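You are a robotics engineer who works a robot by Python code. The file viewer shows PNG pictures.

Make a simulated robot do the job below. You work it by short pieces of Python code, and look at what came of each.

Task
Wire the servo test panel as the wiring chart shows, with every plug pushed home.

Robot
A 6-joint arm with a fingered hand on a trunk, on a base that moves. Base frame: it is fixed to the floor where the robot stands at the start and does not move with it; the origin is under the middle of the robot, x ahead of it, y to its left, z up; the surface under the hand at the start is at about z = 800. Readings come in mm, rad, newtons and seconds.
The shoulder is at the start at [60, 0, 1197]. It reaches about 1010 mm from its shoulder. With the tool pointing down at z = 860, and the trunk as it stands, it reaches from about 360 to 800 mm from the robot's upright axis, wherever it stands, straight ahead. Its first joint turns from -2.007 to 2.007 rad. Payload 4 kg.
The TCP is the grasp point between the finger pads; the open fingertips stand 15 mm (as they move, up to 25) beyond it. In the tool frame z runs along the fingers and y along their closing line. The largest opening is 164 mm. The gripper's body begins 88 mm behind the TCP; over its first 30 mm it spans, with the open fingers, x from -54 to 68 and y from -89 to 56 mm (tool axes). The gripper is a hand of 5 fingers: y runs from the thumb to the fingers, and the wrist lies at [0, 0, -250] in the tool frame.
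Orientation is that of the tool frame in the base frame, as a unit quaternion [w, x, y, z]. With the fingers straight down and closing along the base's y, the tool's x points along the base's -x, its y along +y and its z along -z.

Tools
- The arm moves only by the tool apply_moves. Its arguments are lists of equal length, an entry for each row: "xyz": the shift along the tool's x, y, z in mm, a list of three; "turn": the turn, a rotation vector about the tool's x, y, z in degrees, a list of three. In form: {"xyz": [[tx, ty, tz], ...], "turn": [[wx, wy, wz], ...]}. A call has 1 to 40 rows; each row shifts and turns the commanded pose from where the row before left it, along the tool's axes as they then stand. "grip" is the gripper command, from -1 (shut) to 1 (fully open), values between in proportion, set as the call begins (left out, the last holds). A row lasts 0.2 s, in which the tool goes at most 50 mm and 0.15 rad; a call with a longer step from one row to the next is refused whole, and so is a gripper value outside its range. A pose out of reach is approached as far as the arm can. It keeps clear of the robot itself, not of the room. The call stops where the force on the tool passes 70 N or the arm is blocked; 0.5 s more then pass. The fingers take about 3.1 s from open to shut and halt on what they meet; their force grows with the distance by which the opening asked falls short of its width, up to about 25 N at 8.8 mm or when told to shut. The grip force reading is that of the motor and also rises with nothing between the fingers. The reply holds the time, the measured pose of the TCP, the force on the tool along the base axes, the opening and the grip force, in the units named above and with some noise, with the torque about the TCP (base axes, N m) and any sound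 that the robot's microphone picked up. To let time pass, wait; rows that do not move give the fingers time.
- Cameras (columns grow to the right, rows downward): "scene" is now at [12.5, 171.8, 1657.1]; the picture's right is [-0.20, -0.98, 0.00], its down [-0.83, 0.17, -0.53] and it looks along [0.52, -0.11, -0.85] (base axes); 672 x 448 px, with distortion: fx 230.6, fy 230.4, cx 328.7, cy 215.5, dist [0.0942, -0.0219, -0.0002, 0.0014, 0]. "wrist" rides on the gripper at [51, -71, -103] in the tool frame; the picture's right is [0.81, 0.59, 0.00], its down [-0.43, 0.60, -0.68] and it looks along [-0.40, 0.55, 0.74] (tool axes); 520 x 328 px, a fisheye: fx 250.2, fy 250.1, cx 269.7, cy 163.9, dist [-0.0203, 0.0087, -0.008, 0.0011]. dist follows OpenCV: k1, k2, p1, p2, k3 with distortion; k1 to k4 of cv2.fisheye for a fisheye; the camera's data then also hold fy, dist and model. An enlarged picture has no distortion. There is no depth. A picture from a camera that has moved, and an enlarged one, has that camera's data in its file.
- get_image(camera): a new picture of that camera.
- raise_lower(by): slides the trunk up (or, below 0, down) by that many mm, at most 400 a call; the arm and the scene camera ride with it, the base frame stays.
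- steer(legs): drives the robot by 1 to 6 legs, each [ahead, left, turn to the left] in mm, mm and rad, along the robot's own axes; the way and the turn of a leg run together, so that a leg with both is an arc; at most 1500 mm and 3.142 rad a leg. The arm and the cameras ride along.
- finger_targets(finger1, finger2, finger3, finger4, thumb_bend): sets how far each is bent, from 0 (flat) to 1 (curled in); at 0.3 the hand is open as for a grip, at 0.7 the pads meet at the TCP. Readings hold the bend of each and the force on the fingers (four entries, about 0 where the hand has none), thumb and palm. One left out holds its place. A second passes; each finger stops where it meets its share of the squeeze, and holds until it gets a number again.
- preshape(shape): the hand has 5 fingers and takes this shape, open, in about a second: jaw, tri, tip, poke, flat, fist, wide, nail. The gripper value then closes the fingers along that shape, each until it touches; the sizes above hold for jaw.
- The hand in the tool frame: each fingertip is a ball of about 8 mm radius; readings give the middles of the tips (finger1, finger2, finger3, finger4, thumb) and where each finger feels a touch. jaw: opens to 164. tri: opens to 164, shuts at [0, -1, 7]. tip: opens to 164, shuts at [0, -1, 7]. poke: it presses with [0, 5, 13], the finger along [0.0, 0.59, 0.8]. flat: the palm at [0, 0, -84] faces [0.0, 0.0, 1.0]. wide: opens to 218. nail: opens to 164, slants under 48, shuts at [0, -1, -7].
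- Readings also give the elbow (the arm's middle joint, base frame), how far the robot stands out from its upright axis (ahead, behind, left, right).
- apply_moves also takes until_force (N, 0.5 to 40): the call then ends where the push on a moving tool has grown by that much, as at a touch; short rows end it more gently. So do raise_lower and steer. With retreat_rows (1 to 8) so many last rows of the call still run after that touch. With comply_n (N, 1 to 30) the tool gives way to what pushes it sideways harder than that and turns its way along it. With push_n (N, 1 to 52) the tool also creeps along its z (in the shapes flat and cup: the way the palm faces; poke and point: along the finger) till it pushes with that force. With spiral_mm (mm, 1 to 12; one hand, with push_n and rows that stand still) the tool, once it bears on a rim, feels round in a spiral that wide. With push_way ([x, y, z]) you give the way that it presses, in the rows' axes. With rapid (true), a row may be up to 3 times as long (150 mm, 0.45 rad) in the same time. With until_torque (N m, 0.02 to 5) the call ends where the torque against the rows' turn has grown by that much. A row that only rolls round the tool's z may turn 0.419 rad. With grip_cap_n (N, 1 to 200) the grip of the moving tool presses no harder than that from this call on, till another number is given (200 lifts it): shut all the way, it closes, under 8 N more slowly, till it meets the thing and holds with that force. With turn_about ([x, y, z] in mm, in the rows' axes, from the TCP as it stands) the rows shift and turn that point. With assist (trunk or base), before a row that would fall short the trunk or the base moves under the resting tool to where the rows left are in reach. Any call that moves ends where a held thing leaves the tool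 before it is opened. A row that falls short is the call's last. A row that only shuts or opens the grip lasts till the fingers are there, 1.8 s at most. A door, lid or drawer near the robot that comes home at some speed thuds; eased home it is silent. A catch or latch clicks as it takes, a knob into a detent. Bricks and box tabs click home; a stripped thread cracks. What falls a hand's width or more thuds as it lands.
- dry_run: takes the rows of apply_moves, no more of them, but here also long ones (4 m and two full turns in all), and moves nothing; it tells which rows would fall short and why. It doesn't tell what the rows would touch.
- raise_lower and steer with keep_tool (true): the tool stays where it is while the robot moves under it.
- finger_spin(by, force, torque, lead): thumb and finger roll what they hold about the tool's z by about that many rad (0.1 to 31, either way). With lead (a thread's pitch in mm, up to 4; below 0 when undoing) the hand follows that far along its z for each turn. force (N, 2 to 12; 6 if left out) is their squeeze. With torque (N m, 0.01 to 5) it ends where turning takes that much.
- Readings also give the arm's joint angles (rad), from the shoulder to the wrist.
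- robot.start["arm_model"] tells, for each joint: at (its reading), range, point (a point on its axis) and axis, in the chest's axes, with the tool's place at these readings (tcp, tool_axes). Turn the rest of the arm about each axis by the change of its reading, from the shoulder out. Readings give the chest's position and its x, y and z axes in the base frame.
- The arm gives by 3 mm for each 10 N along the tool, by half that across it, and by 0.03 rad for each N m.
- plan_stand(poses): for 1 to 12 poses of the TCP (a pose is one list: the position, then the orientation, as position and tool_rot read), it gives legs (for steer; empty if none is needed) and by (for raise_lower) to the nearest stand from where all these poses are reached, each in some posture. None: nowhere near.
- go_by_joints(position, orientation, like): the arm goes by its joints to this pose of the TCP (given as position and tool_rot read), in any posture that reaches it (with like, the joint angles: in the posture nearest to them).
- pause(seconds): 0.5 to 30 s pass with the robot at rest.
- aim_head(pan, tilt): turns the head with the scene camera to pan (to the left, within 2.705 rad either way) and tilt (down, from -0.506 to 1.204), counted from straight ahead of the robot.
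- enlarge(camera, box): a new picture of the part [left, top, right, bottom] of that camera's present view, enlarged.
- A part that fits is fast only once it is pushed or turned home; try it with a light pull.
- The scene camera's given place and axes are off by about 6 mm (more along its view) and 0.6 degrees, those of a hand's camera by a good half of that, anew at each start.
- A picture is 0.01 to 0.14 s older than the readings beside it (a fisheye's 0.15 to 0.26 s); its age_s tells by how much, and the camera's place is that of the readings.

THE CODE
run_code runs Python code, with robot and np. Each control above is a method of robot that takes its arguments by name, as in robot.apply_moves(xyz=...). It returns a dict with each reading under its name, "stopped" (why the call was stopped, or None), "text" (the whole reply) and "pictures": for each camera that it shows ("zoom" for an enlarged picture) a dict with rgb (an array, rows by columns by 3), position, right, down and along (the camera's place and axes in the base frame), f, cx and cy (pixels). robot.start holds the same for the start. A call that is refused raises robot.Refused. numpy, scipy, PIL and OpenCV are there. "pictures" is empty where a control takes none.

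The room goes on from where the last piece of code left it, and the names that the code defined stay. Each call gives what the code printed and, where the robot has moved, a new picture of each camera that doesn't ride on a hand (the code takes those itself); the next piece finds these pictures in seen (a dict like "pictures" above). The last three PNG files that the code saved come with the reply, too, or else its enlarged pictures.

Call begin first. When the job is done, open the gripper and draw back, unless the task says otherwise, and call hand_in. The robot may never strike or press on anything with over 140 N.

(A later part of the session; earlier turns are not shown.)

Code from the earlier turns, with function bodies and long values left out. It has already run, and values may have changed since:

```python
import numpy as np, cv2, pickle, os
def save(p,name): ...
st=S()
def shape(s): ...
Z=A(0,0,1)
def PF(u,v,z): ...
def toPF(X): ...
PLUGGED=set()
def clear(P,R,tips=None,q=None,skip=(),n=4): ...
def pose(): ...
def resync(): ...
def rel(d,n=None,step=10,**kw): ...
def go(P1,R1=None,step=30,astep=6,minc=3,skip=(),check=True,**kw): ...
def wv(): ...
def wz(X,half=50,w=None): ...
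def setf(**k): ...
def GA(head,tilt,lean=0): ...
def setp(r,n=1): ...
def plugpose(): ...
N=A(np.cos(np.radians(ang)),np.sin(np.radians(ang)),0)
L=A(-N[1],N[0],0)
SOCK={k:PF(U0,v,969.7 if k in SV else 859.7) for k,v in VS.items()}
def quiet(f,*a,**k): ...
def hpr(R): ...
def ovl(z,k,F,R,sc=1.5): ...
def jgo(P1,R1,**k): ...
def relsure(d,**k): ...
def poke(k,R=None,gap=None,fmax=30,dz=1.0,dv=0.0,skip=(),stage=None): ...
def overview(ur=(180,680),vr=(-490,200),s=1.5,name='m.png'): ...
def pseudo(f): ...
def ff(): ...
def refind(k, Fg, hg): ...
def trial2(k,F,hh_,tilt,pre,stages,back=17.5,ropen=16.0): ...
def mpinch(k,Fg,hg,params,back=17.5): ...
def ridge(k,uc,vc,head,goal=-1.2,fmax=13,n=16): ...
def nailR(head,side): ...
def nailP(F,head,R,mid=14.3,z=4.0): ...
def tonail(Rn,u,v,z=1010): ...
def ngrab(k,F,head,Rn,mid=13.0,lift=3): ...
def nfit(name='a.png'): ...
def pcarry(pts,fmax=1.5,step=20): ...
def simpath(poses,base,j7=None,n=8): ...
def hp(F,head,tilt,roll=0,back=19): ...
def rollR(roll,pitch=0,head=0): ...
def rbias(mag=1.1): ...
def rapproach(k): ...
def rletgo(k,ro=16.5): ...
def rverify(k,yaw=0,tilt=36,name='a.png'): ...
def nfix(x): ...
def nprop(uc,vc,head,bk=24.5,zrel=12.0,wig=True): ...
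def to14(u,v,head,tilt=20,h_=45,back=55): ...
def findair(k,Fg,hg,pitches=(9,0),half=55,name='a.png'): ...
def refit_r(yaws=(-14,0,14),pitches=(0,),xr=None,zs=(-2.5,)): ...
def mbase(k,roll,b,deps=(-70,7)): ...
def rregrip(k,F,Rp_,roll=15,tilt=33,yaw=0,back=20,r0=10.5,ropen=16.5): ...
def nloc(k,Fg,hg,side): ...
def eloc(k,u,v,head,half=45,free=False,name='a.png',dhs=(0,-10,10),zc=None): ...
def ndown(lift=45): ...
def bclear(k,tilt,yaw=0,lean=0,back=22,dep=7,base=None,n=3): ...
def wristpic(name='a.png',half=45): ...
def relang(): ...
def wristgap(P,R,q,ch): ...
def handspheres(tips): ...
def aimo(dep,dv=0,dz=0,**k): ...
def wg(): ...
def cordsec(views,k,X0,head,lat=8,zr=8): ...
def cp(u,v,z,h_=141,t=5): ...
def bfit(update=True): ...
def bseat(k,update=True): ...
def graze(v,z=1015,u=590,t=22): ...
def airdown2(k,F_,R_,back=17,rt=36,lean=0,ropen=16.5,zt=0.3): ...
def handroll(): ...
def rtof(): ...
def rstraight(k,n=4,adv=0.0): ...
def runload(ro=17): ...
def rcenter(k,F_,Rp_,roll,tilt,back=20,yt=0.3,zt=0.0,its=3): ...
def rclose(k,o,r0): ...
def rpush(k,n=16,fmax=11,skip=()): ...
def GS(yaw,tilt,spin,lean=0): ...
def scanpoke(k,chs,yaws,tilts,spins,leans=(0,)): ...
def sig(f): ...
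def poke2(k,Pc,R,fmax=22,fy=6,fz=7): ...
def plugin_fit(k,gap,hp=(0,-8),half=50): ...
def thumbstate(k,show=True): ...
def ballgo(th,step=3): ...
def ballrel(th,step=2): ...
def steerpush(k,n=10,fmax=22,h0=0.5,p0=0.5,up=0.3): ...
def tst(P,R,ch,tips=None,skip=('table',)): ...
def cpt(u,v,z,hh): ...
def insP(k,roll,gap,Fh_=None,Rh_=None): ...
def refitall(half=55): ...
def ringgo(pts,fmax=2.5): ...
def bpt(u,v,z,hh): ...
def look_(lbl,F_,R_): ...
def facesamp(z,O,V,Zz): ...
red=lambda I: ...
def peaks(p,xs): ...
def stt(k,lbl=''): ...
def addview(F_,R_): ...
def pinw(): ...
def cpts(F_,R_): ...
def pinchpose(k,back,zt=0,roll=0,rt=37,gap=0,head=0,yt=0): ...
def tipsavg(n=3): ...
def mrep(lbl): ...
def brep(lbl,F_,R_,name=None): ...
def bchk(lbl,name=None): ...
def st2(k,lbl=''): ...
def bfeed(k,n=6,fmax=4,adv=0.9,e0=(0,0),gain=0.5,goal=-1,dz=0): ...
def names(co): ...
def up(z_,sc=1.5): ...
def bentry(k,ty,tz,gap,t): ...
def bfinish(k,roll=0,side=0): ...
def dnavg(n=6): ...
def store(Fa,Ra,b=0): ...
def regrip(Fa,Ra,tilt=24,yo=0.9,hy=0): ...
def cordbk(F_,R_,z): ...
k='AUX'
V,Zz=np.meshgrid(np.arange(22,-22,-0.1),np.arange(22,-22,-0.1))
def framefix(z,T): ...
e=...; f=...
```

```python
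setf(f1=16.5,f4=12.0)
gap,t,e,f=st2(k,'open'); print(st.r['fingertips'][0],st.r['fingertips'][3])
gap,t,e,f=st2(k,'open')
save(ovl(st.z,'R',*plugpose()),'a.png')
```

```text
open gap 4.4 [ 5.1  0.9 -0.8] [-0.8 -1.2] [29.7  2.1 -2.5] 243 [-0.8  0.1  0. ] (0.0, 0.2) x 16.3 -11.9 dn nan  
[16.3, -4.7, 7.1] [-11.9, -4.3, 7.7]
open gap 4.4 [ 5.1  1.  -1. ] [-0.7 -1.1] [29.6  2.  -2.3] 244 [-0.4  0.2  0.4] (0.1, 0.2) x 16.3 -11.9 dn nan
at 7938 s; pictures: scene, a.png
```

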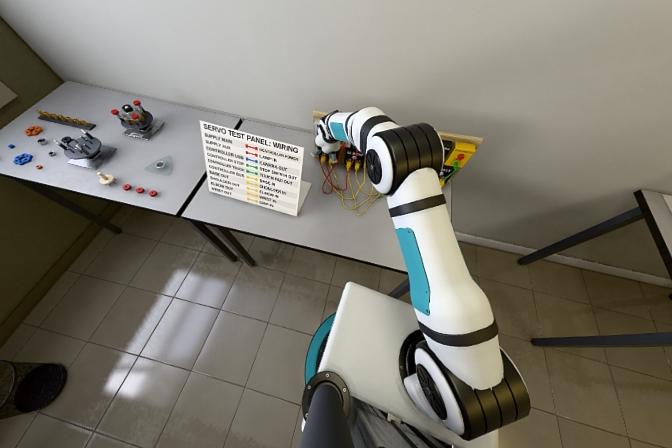

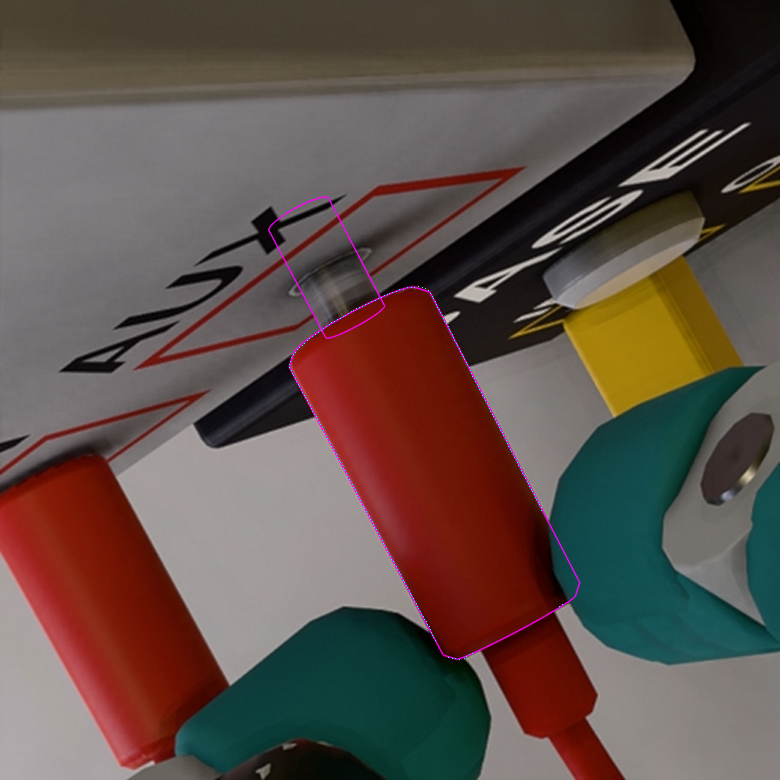

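```python
import time
for f in [bfeed,bfinish,st2,setp,rel,pinchpose]:
    try:
        print(pseudo(f))
    except Exception as e:
        print('ERR',e)
    print('-----')
print(k, st.rel, st.last if hasattr(st,'last') else None)
```

```text
  'steps' =>out
  st .last unpack_s =>gap, t =>e, f
  range n ()1 get_iter for_iter =>i end_for
  44.5 0.5 max t 0 [] 0 ()2 * - =>lev
  L np .clip|self np .radians|self e 0 [] e0 0 [] - ()1 lev * gain * 0.12 f 1 [] * + -0.7 0.7 ()3 * Z np .clip|self np .radians|self e 1 [] e0 1 [] - ()1 neg lev * gain * 0.1 f 2 [] * + -0.7 0.7 ()3 dz + * + =>c
  quiet relsure N adv * c + 2 0 ('n', 'filt') ()4
  st2 k, i ()2 copy unpack_s =>gap, t =>e, f st =>last
  st .snd to_bool JF 'snap' =>out J
  f 0 [] fmax neg bool(<) JF 'force' =>out J
  gap, goal bool(<) JF 'goal' =>out J
  min pf ()0 ()1 1.5 bool(<) JT max abs e 0 [] ()1 abs e 1 [] ()1 ()2 6 bool(>) JT J 'slip' =>out J
  print out ()1 save ovl st .z 'R' lis2 plugpose ()0 list_ext ()6 ()0 'a.png' ()2 out ret 
-----
  range 6 ()1 get_iter for_iter =>i end_for
  quiet relsure N 1.1 * 2 0 ('n', 'filt') ()4 rd ()0 toPF st .r 'mean force' [] ()1 =>f print np .round|self f 1 ()2 pf ()0 ()2
  f 0 [] -11.3 bool(<) JT f 0 [] -5 bool(>) JT J J
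  wz st .Tl N 12 * - 35 ()2 =>z, z 'rgb' [] =>im1
  range 10 ()1 get_iter for_iter =>i end_for
  f 0 [] -2.2 bool(>) JF J
  quiet relsure N max f 0 [] 0.45 * -2.5 ()2 * 2 0 ('n', 'filt') ()4 rd ()0 toPF st .r 'mean force' [] ()1 =>f J
  print 'unloaded' np .round|self f 1 ()2 ()2
  setp 15 ()1 rd ()0 resync ()0
  relsure rv N roll * ()1 Z @ 26 * L side * + 8 ('step',) ()2 rd ()0
  wz SOCK k [] N 12 * - 35 ()2 =>z save np .hstack|self im1, z 'rgb' [] lis2 ()1 'a.png' ()2 PLUGGED .add|self k ()1 ret None
-----
  push_exc copy pop_exce reraise copy pop_exce reraise swap
  rd ()0 toPF st .r 'mean force' [] ()1 =>f quiet rfit None ()2 unpack_s =>F_, R_
  0 None import_n =>warnings
  None =>T
  (0, 1.0, -1.0, 2.0) get_iter for_iter =>du end_for
  warnings .catch_warnings|self ()0 before_w None None None ()2 None None None ()2 J push_exc with_exc to_bool JT reraise pop_exce J
  warnings .simplefilter|self 'ignore' ()1
  framefix st .z st .Tl N du * + ()2 unpack_s =>T_, sz =>I
  Exception check_ex JF pop_exce reraise
  np .all|self np .isfinite|self T_ ()1 ()1 to_bool JT J np .linalg .norm|self T_ st .Tl - ()1 3.5 bool(<) JT J T_ =>T J
  '' =>flag
  T JNN st .Tl =>T '(no frame)' =>flag
  T st =>Tl
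  float T, F_ - N @ ()1 =>gap toPF F_, R_ None None sli2 0 tup2 [] 9.5 * + T - ()1 =>t hpr R_ ()1 =>e, gap st =>gap
  st .r 'fingertips' [] =>tp st .r .get|self 'touch' ()1 copy to_bool JT None lis1 4 * =>tc
  tc 0 [] to_bool JT tc 3 [] to_bool JF np .mean|self (0, 3) get_iter i swap lis0 swap get_iter for_iter =>i tc i [] to_bool JT J 0.53 tc i [] 1 [] tp i [] 1 [] - * 0.85 tc i [] 2 [] tp i [] 2 [] - * + list_app J end_for swap =>i ()1 J np .nan =>dn swap =>i reraise
  print lbl 'gap %.1f' gap % np .round|self t 1 ()2 np .round|self e None 2 binary_s 1 ()2 np .round|self st .rel 1 ()2 st .inf 'n' [] np .round|self f 1 ()2 pf ()0 'x' tp 0 [] 0 [] tp 3 [] 0 [] 'dn %.1f' dn % flag st .snd to_bool JF 'SND' J '' ()14
  gap, t e, f tup4 ret 
-----
  range n ()1 get_iter for_iter =>i setf r, r ('f1', 'f4') ()2 J end_for ret None
-----
  pose ()0 unpack_s =>P, R n copy to_bool JT max 1 int np .ceil|self np .linalg .norm|self d ()1 step / ()1 ()1 ()2 =>n
  send R .T A d ()1 @ n / .tolist|self ()0 lis1 n * lis0 (0, 0, 0) list_ext lis1 n * tup2 map0 kw dict_mer ()1 ret 
-----
  rv N roll * ()1 GA head, rt ()2 @ =>R SOCK k [] N gap, back + * - rv N roll * ()1 Z neg zt * L yt * - @ + =>G
  G, R pinpt 13 ()1 @ - R tup2 ret 
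-----
AUX [29.6   2.02 -2.35] (3.1042488496931546, array([ 6.38,  0.47, -0.4 ]), array([ 2.9 ,  0.57, -0.  ]), array([-4.75,  1.15, -0.62]))
at 7938 s; pictures: none, as the robot has not moved
```

```python
resync()
quiet(relsure, -N*5.0 - Z*1.0, n=3, filt=0)
st.last=st2(k,'back')
setp(13); st.last=st2(k,'p13')
save(ovl(st.z,'R',*plugpose()),'a.png')
```

```text
back gap 7.5 [2.  0.2 0.2] [-1.  -2.7] [31.9  2.1 -1.7] 197 [-0.3 -0.2  0. ] (0.1, 0.0) x 16.3 -11.9 dn nan  
p13 gap 5.0 [ 4.5 -0.2  0.9] [-2.1 -4.4] [34.4  1.2 -3.7] 229 [ 0.2  0.3 -0.2] (0.0, 0.0) x 14.0 -12.7 dn nan
at 7942 s; pictures: scene, a.png
```

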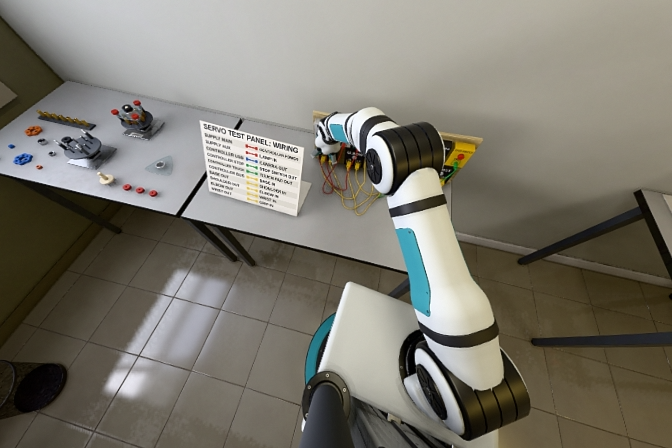

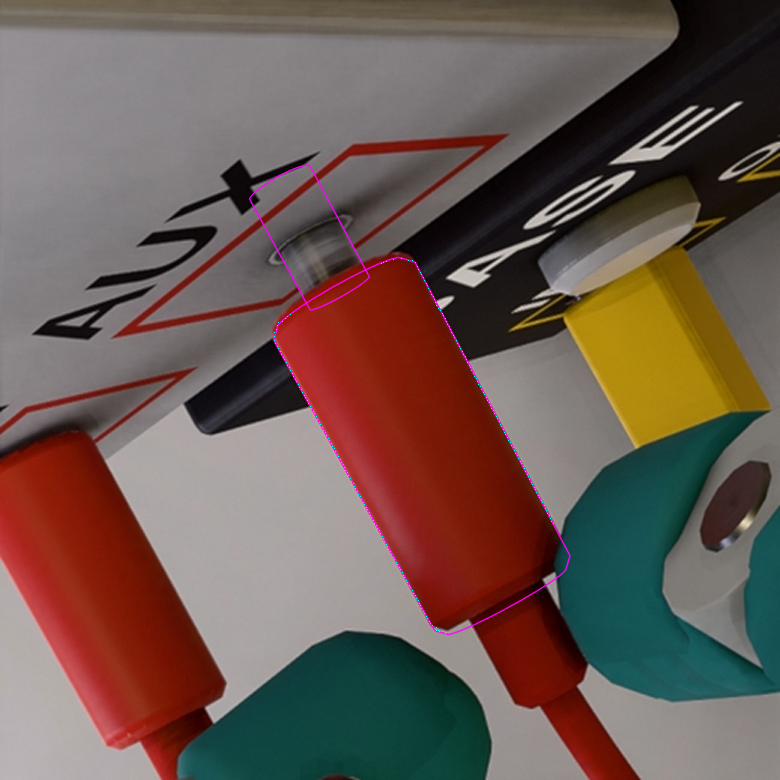

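```python
st.last=st2(k,'again')
setp(10.9); st.last=st2(k,'p10.9')
tp=np.array(st.r['fingertips']); P,R=pose()
for i in (0,3):
    print(i, np.round(toPF(P+R@tp[i]-st.Tl),1))
save(ovl(st.z,'R',*plugpose()),'a.png')
```

```text
again gap 4.5 [5.  0.4 0.1] [-0.6 -2.1] [35.1  0.7 -2.9] 264 [ 0.2 -0.2 -0.1] (0.0, 0.1) x 14.0 -12.7 dn nan  
p10.9 gap 4.5 [ 5.   0.4 -0.1] [-0.8 -2.2] [35.2 -0.3 -1.5] 262 [ 0.4 -0.4 -0.2] (0.2, 0.0) x 11.8 -12.0 dn nan  
0 [-39.  -10.3  -2.9]
3 [-40.4  12.9   2.3]
at 7944 s; pictures: scene, a.png
```

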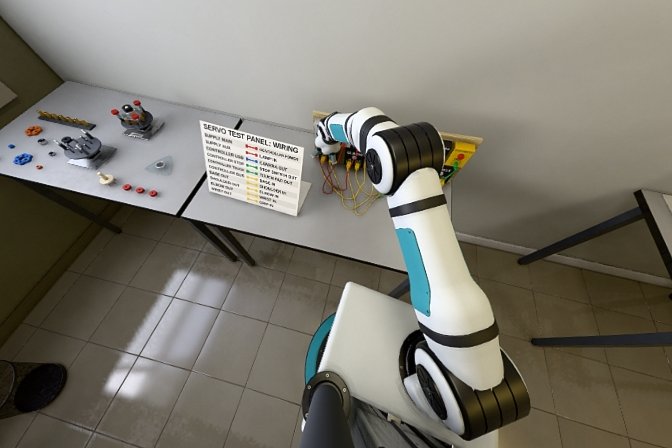

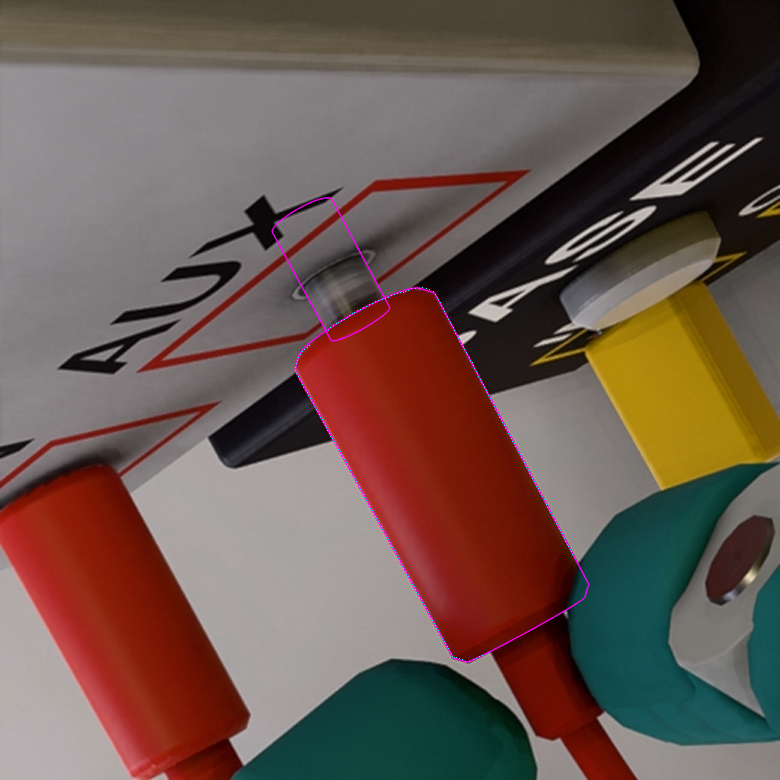

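```python
setp(9.3); st.last=st2(k,'p9.3')
setp(7.8); st.last=st2(k,'p7.8')
tp=np.array(st.r['fingertips']); P,R=pose()
for i in (0,3):
    print(i, np.round(toPF(P+R@tp[i]-st.Tl),1))
print(st.r.get('touch'))
save(ovl(st.z,'R',*plugpose()),'a.png')
```

```text
p9.3 gap 4.6 [4.9 0.3 0. ] [-3.7 -1.5] [36.2  1.3 -1.6] 250 [ 0.4  0.  -0.1] (1.5, 1.2) x 9.0 -10.8 dn 0.0  
p7.8 gap 4.7 [ 4.8  0.4 -0. ] [-2.1 -4.7] [36.8  1.2 -2.2] 257 [ 0.  -0.3  0.3] (3.1, 2.9) x 9.8 -8.7 dn -0.3  
0 [-41.   -8.2  -3.5]
3 [-42.1   9.9   0.2]
[[4.2, -2.1, 7.2], None, None, [-2.8, -2.1, 8.0], None]
at 7947 s; pictures: scene, a.png
```

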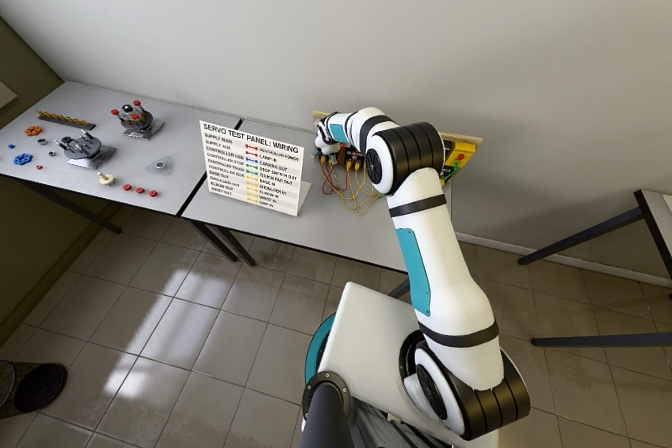

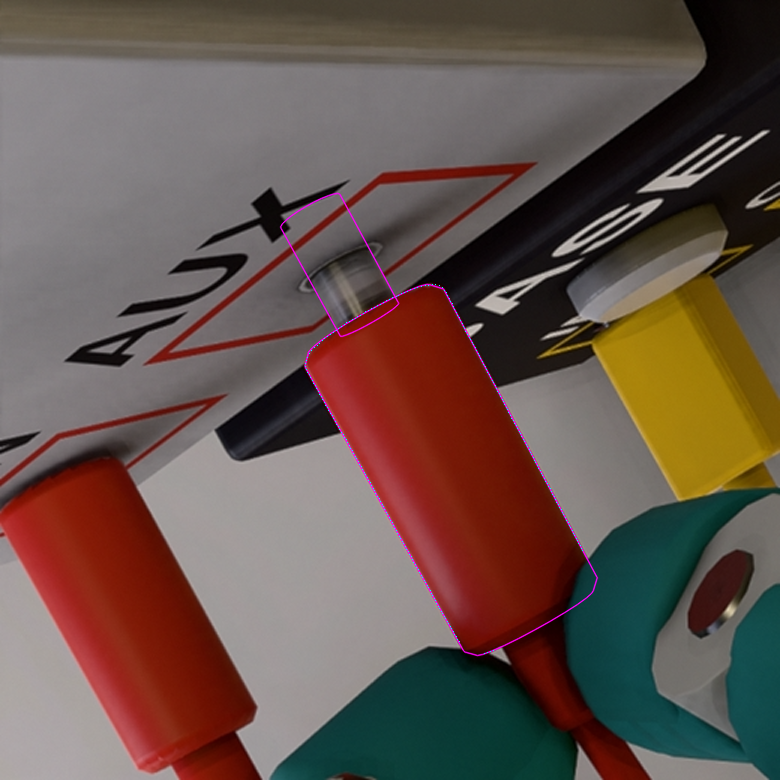

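```python
resync()
st.snd=False
st.last=st2(k,'pre')
out=bfeed(k,n=6,fmax=13.5,adv=1.1,e0=(0,-0.3),gain=0.25)
```

```text
pre gap 4.7 [4.7 0.3 0.2] [-2.1 -4.7] [36.8  1.3 -2.3] 257 [0.1 0.  0.2] (3.1, 2.9) x 9.8 -8.7 dn 0.7  
0 gap 4.8 [4.7 0.3 0.1] [-1.4 -3.8] [35.9  1.2 -2.2] 251 [-1.7 -0.1 -0.1] (3.2, 3.0) x 9.8 -8.7 dn 0.2  
1 gap 4.7 [ 4.8  0.4 -0. ] [-1.2 -3.1] [35.3  1.  -2. ] 245 [-2.6 -0.1 -0.1] (3.4, 3.0) x 9.8 -9.1 dn -0.7  
2 gap 4.7 [4.8 0.4 0. ] [ 0.1 -2.6] [35.   0.9 -2.7] 241 [-3.4  0.3 -0.5] (3.3, 3.2) x 9.8 -9.5 dn 0.0  
3 gap 4.7 [4.8 0.4 0.1] [ 0.3 -2.6] [34.2  1.  -2.5] 235 [-3.5  0.1  0.4] (3.5, 3.4) x 9.8 -9.2 dn 0.4  
4 gap 4.7 [ 4.8  0.5 -0.2] [-0.3 -2.3] [34.4  0.9 -2.3] 235 [-4.1 -0.8 -0.2] (3.8, 3.1) x 10.1 -9.2 dn 1.0  
5 gap 4.6 [4.9 0.1 0.4] [-3.2 -0.1] [32.6  1.4 -2.2] 221 [-5.6 -0.2  0.3] (4.2, 5.7) x 8.6 -9.8 dn -0.2  
steps
at 7955 s; pictures: scene, a.png
```

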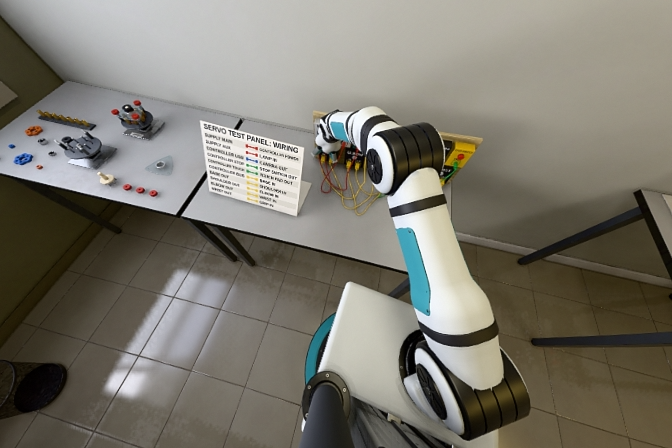

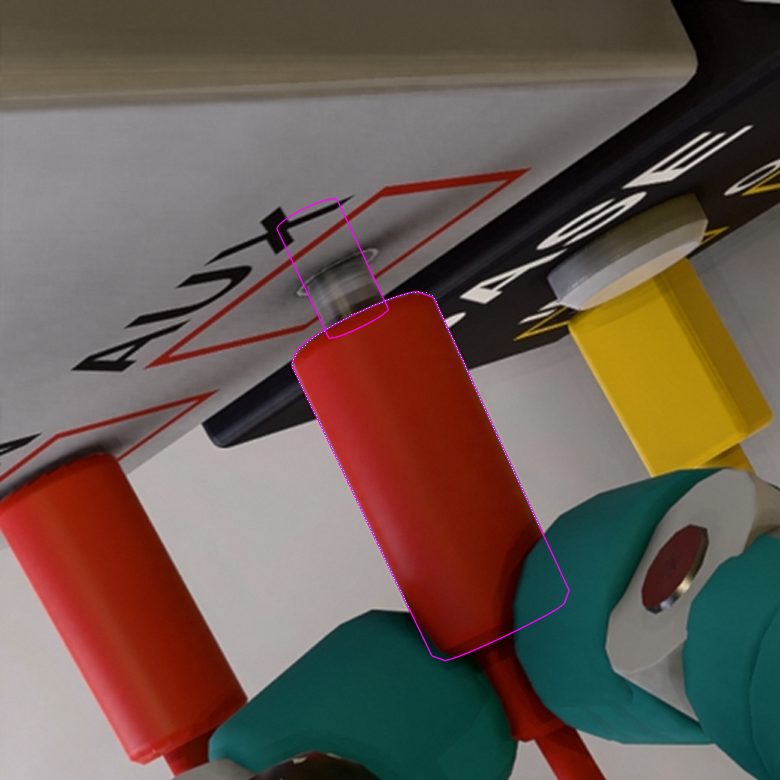

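```python
out=bfeed(k,n=3,fmax=13.5,adv=0.9,e0=(0,-0.5),gain=0.22)
```

```text
0 gap 4.6 [ 4.9 -0.   0.7] [-1.7 -0.8] [33.   1.2 -3.5] 213 [-7.3  0.8  0.3] (4.6, 6.7) x 8.3 -10.2 dn 1.0  
1 gap 4.4 [5.1 0.  0.6] [-1.4 -0.2] [32.5  1.3 -3.7] 217 [-7.8  0.8  0. ] (5.1, 7.1) x 8.3 -10.2 dn 1.5  
2 gap 4.2 [5.3 0.1 0.5] [-1.3 -1. ] [33.   1.5 -2.9] 216 [-8.7  0.7  0.5] (5.2, 6.6) x 8.2 -9.8 dn 0.6  
steps
at 7958 s; pictures: scene, a.png
```

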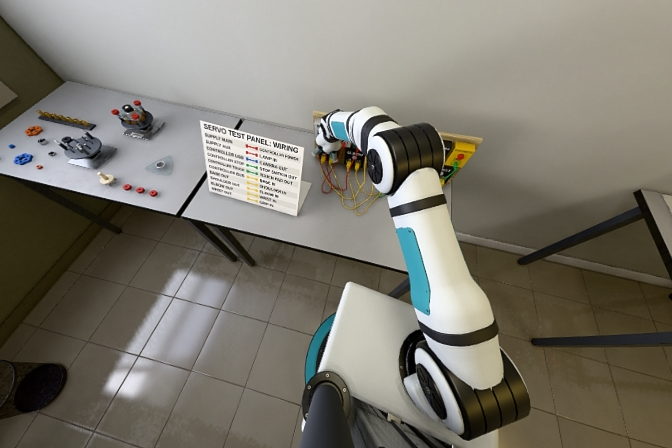

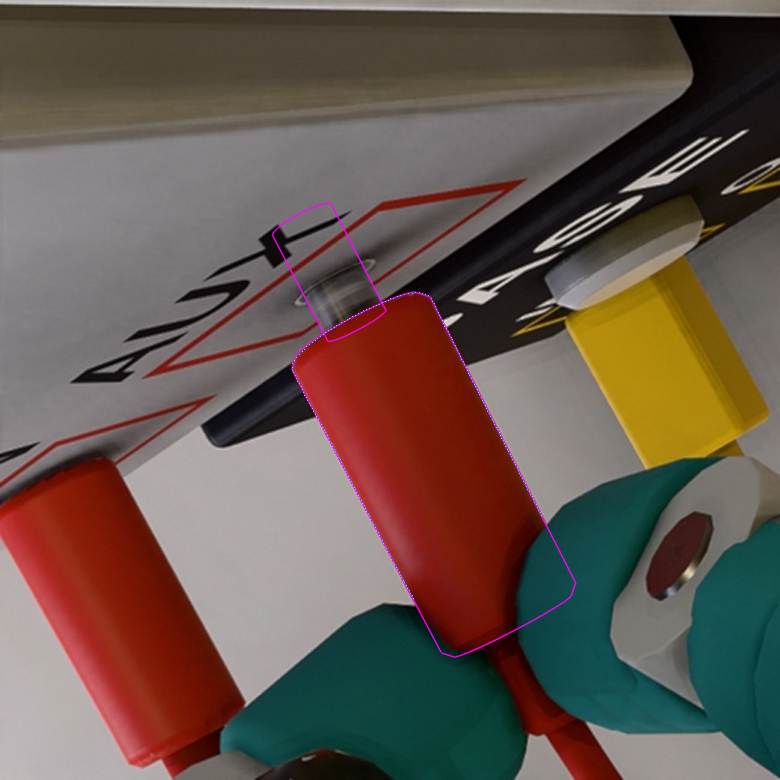

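```python
out=bfeed(k,n=5,fmax=13.5,adv=0.9,e0=(-0.5,-0.5),gain=0.22)
```

```text
0 gap 3.9 [5.5 0.3 0.1] [-2.7 -1.9] [33.   1.9 -3.4] 216 [-9.   0.2  0.1] (5.5, 6.4) x 8.2 -10.0 dn 1.1  
1 gap 3.7 [5.7 0.3 0.1] [-2.9 -0.2] [32.6  1.4 -3.6] 215 [-9.8  0.3  0.2] (5.7, 6.8) x 8.0 -11.2 dn 0.9  
2 gap 3.7 [5.8 0.1 0.4] [-1.8 -0.4] [32.3  1.4 -3.6] 215 [-10.1   0.3   0.5] (5.8, 7.1) x 8.0 -11.2 dn 1.1  
3 gap 3.6 [5.9 0.  0.5] [-2.1 -1. ] [32.7  1.2 -3.3] 215 [-10.1   0.6   0.7] (5.9, 7.2) x 8.0 -11.8 dn 0.0  
4 gap 0.6 [8.9 0.2 0.2] [-1.8 -1.1] [31.9  1.4 -2.8] 214 [-8.   0.2  0.1] (5.2, 5.9) x 8.5 -11.5 dn 1.1  SND
snap
at 7964 s; pictures: scene, a.png
```

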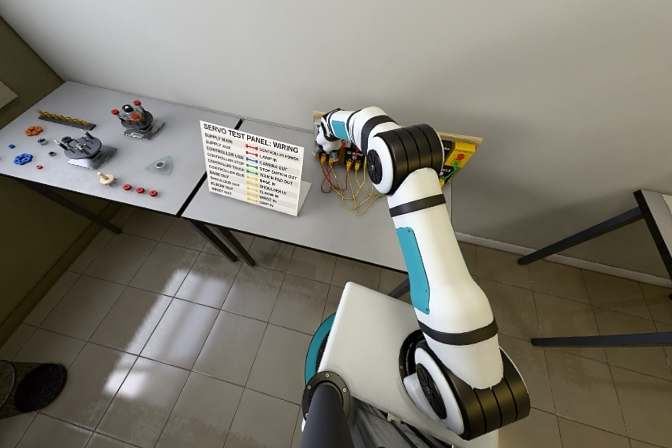

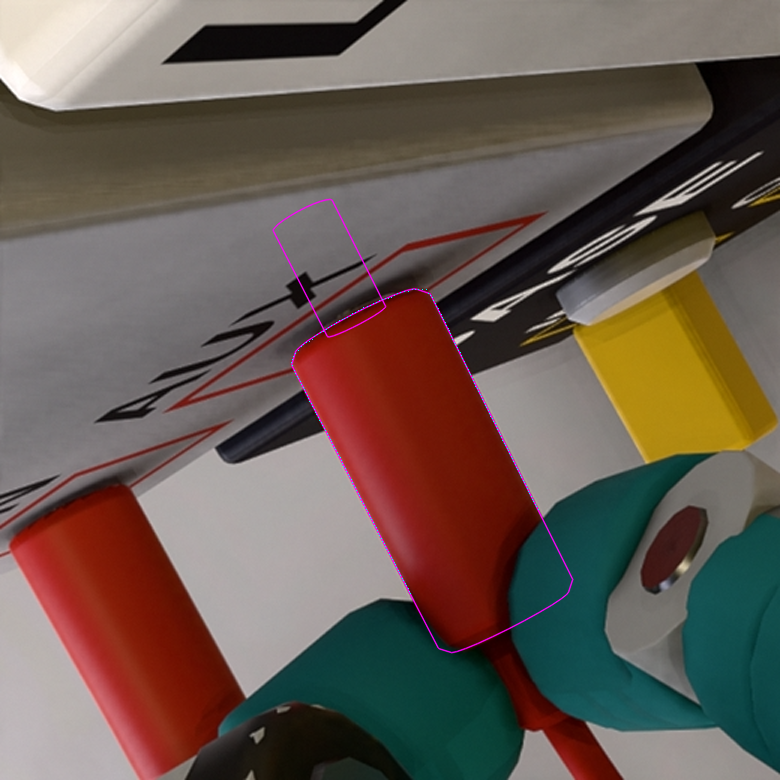

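```python
bfinish(k,roll=12)
print(PLUGGED)
```

```text
[-7.9  0.6 -0.1] (5.1, 6.1)
[-8.8  0.2  0.2] (5.3, 6.3)
[-11.6  -0.4   0.7] (6.9, 7.3)
unloaded [-1.6 -0.6 -1.4]
{'USB', 'EO', 'STOP', 'LAMP', 'SI', 'SS', 'MAIN', 'TP', 'WO', 'AUX', 'TOUCH', 'BUS', 'EI', 'SO', 'GI', 'WI', 'POWER', 'CAM', 'BO', 'BI'}
at 7975 s; pictures: scene, a.png
```

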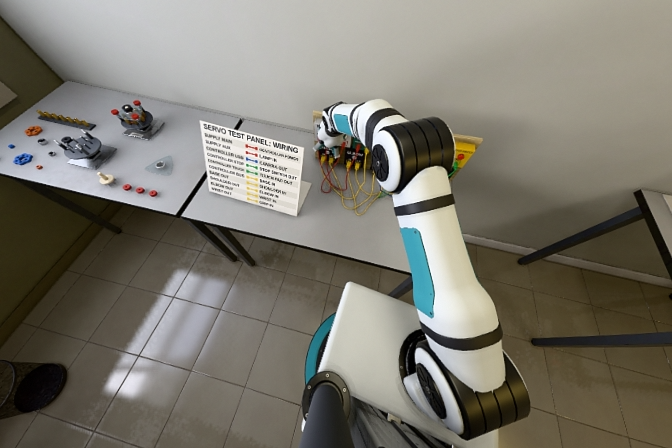

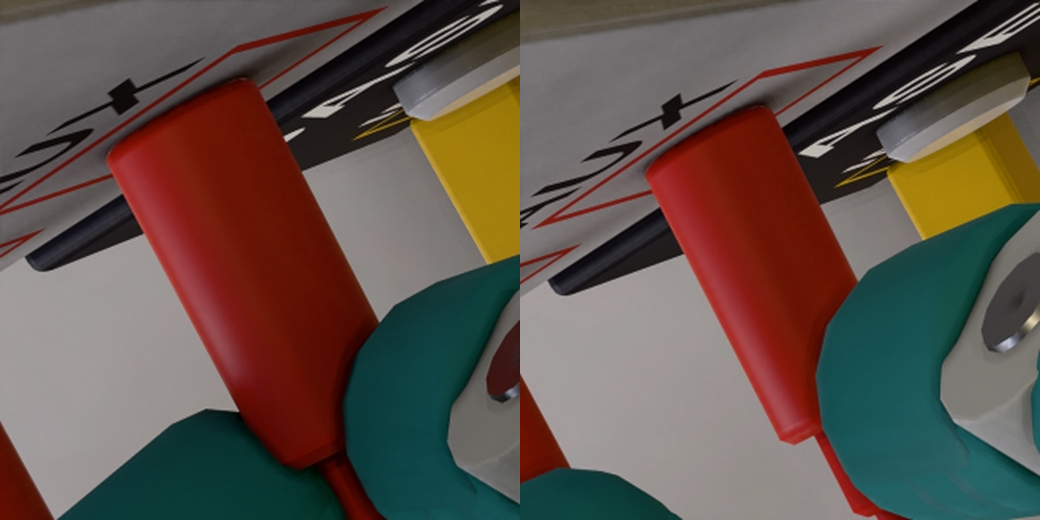

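```python
resync()
quiet(relsure, Z*30-L*10-N*5, step=10)
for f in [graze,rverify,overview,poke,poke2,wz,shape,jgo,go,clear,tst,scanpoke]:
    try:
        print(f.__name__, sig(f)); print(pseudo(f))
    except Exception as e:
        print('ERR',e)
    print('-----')
print({k_:np.round(toPF(v_),1).tolist() for k_,v_ in SOCK.items()})
```

```text
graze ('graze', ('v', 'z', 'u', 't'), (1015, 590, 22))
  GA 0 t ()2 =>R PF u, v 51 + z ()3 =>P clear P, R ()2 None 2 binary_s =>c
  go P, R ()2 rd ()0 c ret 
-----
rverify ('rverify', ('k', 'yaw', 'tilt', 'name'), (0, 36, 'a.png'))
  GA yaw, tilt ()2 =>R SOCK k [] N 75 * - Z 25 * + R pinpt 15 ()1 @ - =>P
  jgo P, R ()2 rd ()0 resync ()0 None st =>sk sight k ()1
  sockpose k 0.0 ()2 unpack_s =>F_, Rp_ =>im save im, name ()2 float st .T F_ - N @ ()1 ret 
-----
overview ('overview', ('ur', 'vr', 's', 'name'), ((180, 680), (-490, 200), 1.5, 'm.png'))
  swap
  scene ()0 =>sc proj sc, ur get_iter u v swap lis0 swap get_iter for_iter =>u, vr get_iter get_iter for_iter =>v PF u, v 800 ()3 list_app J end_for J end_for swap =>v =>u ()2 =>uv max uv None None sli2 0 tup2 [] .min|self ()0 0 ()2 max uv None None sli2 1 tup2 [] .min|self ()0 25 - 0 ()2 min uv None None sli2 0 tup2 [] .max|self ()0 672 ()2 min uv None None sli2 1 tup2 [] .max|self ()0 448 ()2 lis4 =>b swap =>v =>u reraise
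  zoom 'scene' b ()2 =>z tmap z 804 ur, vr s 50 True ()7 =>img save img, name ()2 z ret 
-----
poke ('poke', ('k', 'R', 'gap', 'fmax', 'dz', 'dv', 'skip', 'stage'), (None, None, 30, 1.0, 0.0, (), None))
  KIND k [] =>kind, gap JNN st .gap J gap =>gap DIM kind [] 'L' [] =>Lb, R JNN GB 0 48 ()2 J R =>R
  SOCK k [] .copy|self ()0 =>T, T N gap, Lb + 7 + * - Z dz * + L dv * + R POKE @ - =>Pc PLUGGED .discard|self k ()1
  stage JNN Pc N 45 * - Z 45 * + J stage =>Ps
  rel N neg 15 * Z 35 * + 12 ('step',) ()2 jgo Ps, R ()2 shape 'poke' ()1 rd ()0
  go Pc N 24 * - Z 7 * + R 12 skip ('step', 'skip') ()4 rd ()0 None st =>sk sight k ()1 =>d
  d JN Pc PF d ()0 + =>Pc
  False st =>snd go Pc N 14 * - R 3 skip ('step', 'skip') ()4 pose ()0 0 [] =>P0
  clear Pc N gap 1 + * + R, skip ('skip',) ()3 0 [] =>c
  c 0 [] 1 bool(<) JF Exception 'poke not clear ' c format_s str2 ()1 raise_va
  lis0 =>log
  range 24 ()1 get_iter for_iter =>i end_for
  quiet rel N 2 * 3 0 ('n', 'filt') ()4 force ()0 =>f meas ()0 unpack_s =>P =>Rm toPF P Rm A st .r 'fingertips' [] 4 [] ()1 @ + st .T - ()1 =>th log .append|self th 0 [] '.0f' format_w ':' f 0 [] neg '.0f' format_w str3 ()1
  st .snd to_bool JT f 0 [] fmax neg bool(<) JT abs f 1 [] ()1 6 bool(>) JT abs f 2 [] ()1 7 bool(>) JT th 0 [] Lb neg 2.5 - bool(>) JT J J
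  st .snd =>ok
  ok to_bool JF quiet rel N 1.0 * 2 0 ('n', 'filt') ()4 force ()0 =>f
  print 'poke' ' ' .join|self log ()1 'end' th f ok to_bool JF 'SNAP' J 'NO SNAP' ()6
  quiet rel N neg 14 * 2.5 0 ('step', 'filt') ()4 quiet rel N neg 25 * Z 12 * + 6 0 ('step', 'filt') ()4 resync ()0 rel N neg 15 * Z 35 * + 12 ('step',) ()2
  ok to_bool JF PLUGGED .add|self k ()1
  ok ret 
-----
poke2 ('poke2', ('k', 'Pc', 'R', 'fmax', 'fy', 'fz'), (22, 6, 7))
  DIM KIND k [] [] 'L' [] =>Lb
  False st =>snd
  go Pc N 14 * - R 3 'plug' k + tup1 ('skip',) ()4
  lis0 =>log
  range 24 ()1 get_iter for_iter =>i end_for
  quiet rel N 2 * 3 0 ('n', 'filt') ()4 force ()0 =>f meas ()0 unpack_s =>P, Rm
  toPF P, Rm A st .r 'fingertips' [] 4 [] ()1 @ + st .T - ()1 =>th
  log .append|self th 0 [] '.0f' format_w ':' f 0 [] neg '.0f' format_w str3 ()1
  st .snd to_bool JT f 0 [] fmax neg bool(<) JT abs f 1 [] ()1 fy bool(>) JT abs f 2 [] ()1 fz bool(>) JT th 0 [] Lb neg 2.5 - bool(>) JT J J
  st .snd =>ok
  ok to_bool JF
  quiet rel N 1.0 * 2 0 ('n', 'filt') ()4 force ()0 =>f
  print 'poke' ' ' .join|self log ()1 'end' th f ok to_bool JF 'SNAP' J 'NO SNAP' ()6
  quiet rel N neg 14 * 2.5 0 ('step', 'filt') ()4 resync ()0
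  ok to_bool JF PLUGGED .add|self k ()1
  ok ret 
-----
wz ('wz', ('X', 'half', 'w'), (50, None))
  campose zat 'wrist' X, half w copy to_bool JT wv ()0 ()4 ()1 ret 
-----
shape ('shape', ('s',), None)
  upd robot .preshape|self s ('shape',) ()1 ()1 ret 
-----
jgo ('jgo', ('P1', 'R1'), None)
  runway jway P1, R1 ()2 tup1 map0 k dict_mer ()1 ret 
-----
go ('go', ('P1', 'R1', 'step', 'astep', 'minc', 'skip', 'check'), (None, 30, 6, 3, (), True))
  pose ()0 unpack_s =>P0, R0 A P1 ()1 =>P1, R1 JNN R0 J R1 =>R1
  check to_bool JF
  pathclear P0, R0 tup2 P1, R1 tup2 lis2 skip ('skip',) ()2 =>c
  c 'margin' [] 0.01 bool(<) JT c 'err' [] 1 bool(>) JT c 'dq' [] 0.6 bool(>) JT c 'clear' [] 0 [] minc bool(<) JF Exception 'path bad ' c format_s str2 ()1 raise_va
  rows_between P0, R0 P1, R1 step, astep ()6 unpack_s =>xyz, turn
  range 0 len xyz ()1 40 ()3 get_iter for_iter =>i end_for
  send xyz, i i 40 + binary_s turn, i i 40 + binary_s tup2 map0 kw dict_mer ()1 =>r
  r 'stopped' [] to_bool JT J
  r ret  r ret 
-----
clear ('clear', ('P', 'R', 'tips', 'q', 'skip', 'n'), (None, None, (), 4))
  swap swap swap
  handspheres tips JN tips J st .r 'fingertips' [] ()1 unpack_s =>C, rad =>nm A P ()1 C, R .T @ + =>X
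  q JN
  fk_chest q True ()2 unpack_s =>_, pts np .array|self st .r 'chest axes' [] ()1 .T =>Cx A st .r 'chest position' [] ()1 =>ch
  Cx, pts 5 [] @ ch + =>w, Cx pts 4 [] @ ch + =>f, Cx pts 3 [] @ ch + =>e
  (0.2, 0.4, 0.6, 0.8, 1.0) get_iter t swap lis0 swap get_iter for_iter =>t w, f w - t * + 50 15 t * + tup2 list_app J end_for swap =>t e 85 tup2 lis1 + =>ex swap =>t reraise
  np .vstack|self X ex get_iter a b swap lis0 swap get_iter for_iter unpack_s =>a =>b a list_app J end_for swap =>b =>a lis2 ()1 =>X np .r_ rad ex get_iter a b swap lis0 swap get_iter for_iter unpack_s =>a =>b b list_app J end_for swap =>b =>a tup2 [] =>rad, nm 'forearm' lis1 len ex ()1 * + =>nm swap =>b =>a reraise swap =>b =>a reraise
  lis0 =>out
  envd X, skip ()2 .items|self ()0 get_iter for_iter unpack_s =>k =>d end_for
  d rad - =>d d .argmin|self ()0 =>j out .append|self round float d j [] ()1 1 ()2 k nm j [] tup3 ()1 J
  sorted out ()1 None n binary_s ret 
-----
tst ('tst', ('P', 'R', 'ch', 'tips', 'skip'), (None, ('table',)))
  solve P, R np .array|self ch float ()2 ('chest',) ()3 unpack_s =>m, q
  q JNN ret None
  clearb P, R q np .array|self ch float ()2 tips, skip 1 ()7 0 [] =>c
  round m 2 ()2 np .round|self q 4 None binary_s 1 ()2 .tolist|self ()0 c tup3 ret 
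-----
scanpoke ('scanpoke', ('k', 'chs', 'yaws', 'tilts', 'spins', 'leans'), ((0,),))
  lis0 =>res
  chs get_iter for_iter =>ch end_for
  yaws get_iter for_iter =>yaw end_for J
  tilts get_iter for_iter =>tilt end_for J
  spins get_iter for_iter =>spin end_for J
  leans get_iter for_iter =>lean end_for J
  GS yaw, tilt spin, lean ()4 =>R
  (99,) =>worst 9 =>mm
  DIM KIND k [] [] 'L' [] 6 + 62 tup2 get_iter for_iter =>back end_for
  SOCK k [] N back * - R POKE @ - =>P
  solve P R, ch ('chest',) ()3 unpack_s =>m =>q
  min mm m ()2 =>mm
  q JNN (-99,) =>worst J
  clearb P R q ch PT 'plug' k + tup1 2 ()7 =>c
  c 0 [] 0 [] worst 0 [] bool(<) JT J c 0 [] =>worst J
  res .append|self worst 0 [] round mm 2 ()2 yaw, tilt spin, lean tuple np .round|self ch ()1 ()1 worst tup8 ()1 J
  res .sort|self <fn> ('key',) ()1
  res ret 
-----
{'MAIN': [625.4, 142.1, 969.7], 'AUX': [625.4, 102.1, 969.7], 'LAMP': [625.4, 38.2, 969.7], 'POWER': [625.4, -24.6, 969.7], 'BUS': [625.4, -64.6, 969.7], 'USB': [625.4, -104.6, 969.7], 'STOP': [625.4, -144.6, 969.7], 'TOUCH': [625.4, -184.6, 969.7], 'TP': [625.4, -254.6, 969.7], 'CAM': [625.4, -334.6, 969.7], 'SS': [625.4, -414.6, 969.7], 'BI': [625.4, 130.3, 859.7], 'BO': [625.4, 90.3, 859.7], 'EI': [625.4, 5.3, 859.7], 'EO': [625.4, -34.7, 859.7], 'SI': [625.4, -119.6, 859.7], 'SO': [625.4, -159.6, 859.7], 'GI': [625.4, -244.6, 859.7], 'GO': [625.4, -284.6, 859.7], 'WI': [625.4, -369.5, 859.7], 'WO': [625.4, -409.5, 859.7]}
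at 7977 s; pictures: scene
```

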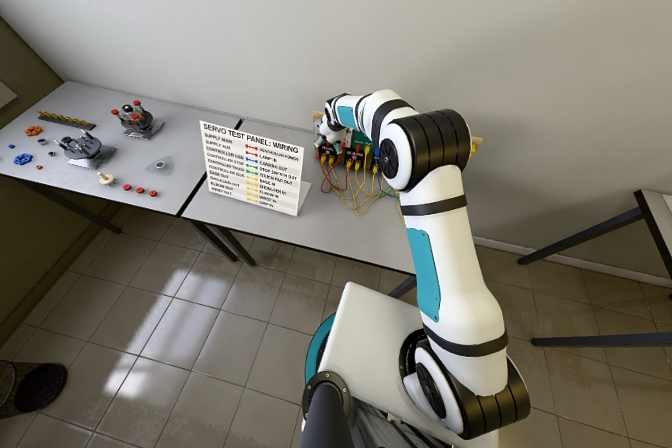

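```python
P,R=pose(); print(np.round(toPF(P),1), hpr(R))
Rg=GA(0,22)
print(np.round(toPF(PF(590,51,1015)+Rg@np.array([51,-71,-103.])),1))
for v in (120,40,-45,-125,-185,-255,-335,-415):
    Pg=PF(590,v+51,1015)
    print(v, tst(Pg,Rg,st.r['chest position']))
```

```text
[ 581.9   83.5 1033.3] [ -87.09   11.73 -149.51]
[ 617.2   -0.  1137.1]
120 None
40 (0.54, [-0.3, 0.9, -2.4], (12.5, 'lamp', 'f1l1'))
-45 (0.49, [-0.3, 0.7, -2.5], (9.5, 'lamp', 'f4l1'))
-125 (0.37, [-0.2, 0.6, -2.6], (16.5, 'upper', 'f5l0'))
-185 (0.26, [-0.2, 0.6, -2.7], (16.5, 'upper', 'f5l0'))
-255 (0.1, [-0.1, 0.5, -2.9], (15.0, 'tp', 'f1l1'))
-335 (-0.1, [-0.0, 0.5, -3.1], (9.4, 'cam', 'f1l1'))
-415 (0.04, [0.1, 0.5, 3.0], (7.6, 'stop', 'f1l1'))
at 7977 s; pictures: none, as the robot has not moved
```

```python
from PIL import Image, ImageDraw
def tile(ims,labels,cols=4,s=330):
    rows=(len(ims)+cols-1)//cols
    W=Image.new('RGB',(cols*s,rows*s))
    for i,(im,l) in enumerate(zip(ims,labels)):
        I=Image.fromarray(np.asarray(im).astype(np.uint8)).resize((s,s),Image.LANCZOS)
        ImageDraw.Draw(I).text((4,4),l,fill=(0,255,255))
        W.paste(I,((i%cols)*s,(i//cols)*s))
    return np.array(W)
GV={}
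def gshot(keys,half=22):
    for kk in keys:
        try:
            z=wz(SOCK[kk]-N*6,half); GV[kk]=z
        except Exception as e:
            print(kk,'ERR',e)
resync()
print(graze(40)); 
gshot(['MAIN','AUX','LAMP','POWER','BI','BO','EI','EO'])
ks=[kk for kk in ['MAIN','AUX','LAMP','POWER','BI','BO','EI','EO'] if kk in GV]
save(tile([GV[kk]['rgb'] for kk in ks],ks),'a.png')
save(wv()['rgb'],'b.png')
```

```text
[(12.5, 'lamp', 'f1l1'), (16.5, 'upper', 'f5l0')]
at 7978 s; pictures: scene, a.png, b.png
```

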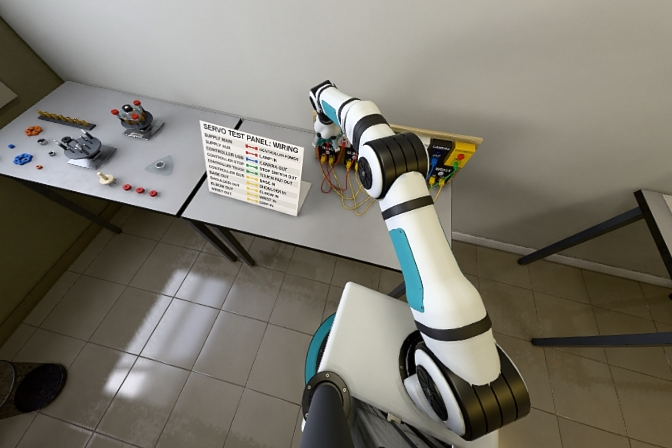

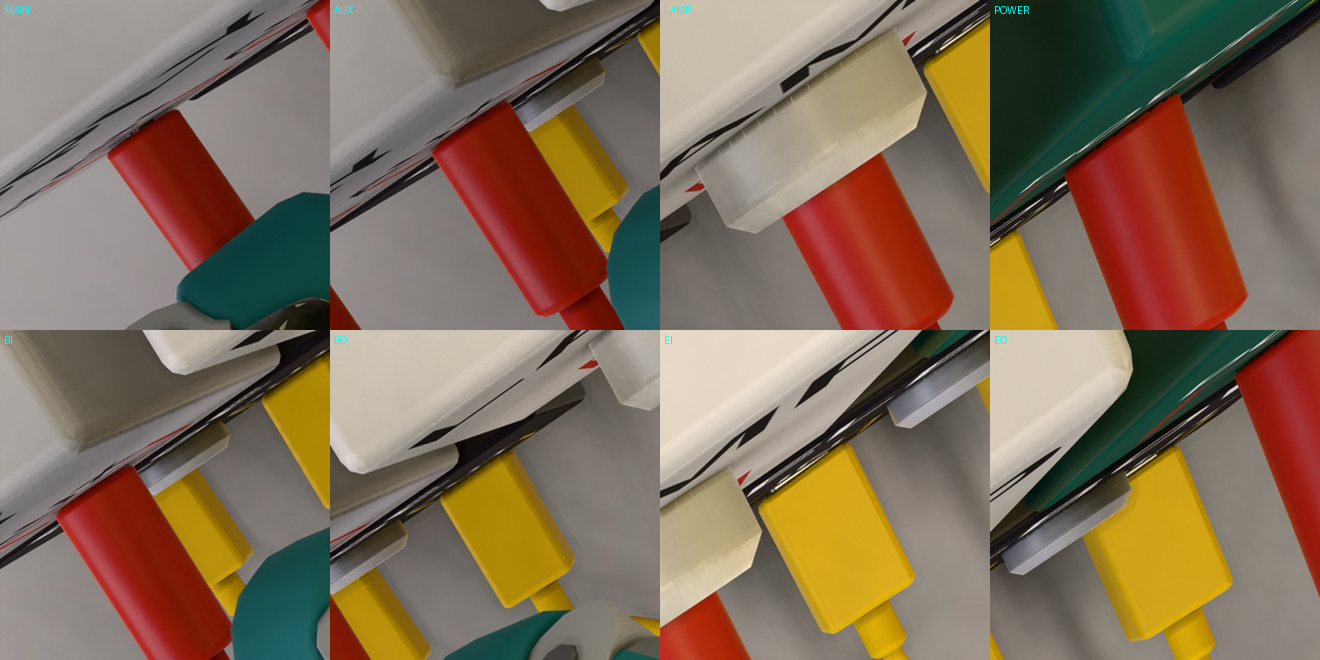

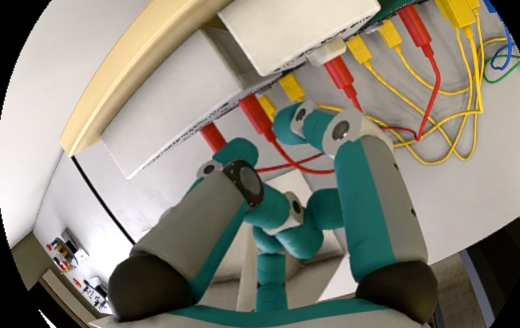

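```python
def gz(keys,half=11,name='a.png',cols=3,s=420,dz=3):
    ims=[];ls=[]
    for kk in keys:
        try:
            z=wz(SOCK[kk]-N*2+Z*dz,half); ims.append(z['rgb']); ls.append(kk); GV[kk]=z
        except Exception as e: print(kk,'ERR',e)
    save(tile(ims,ls,cols,s),name)
gz(['MAIN','AUX','POWER','BO','EI','EO'])
```

```text
at 7978 s; pictures: a.png
```

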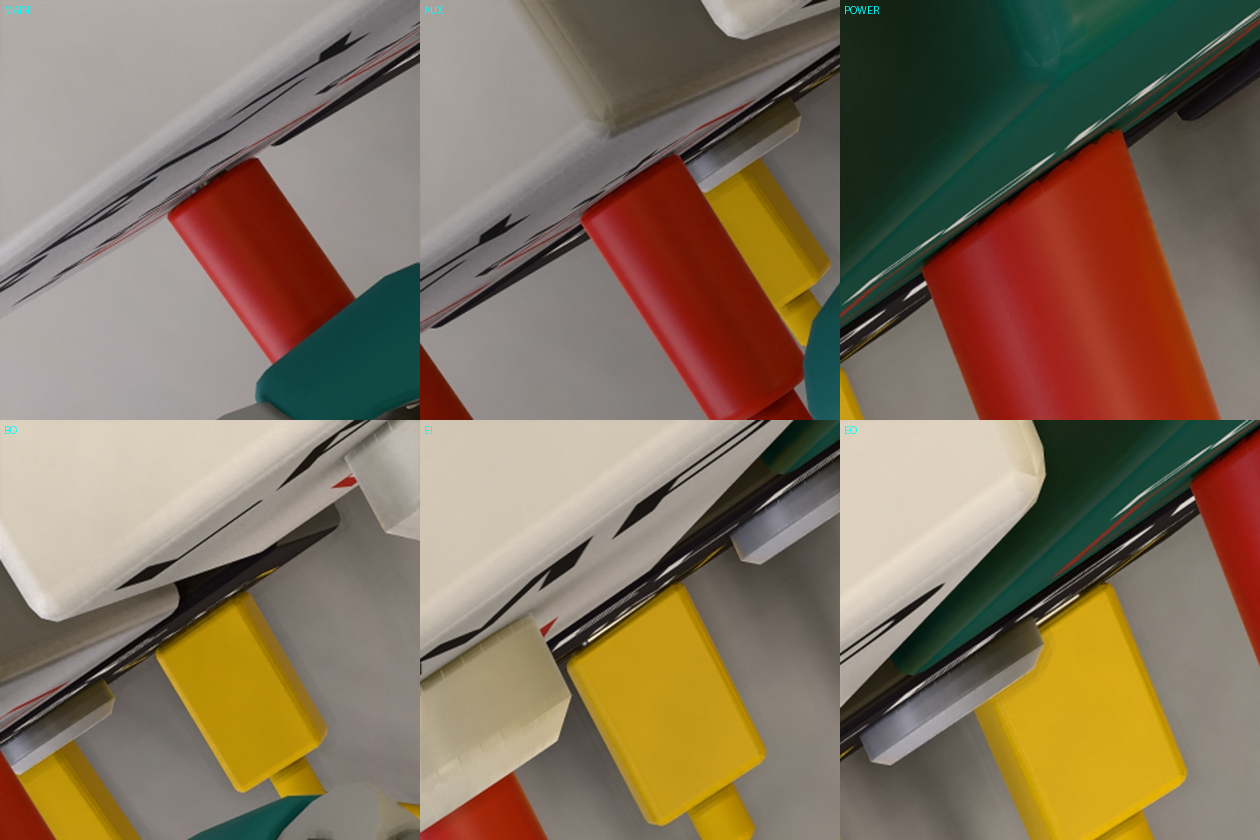

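```python
print(graze(-85))
gz(['BUS','USB','STOP','TOUCH','SI','SO'],name='a.png')
print(graze(-165))
gz(['USB','STOP','TOUCH','SI','SO','TP'],name='b.png')
save(wv()['rgb'],'c.png')
```

```text
[(16.5, 'upper', 'f5l0'), (24.9, 'plugPOWER', 'f4l2')]
[(16.5, 'upper', 'f5l0'), (24.9, 'plugUSB', 'f4l2')]
at 7982 s; pictures: scene, a.png, b.png, c.png
```

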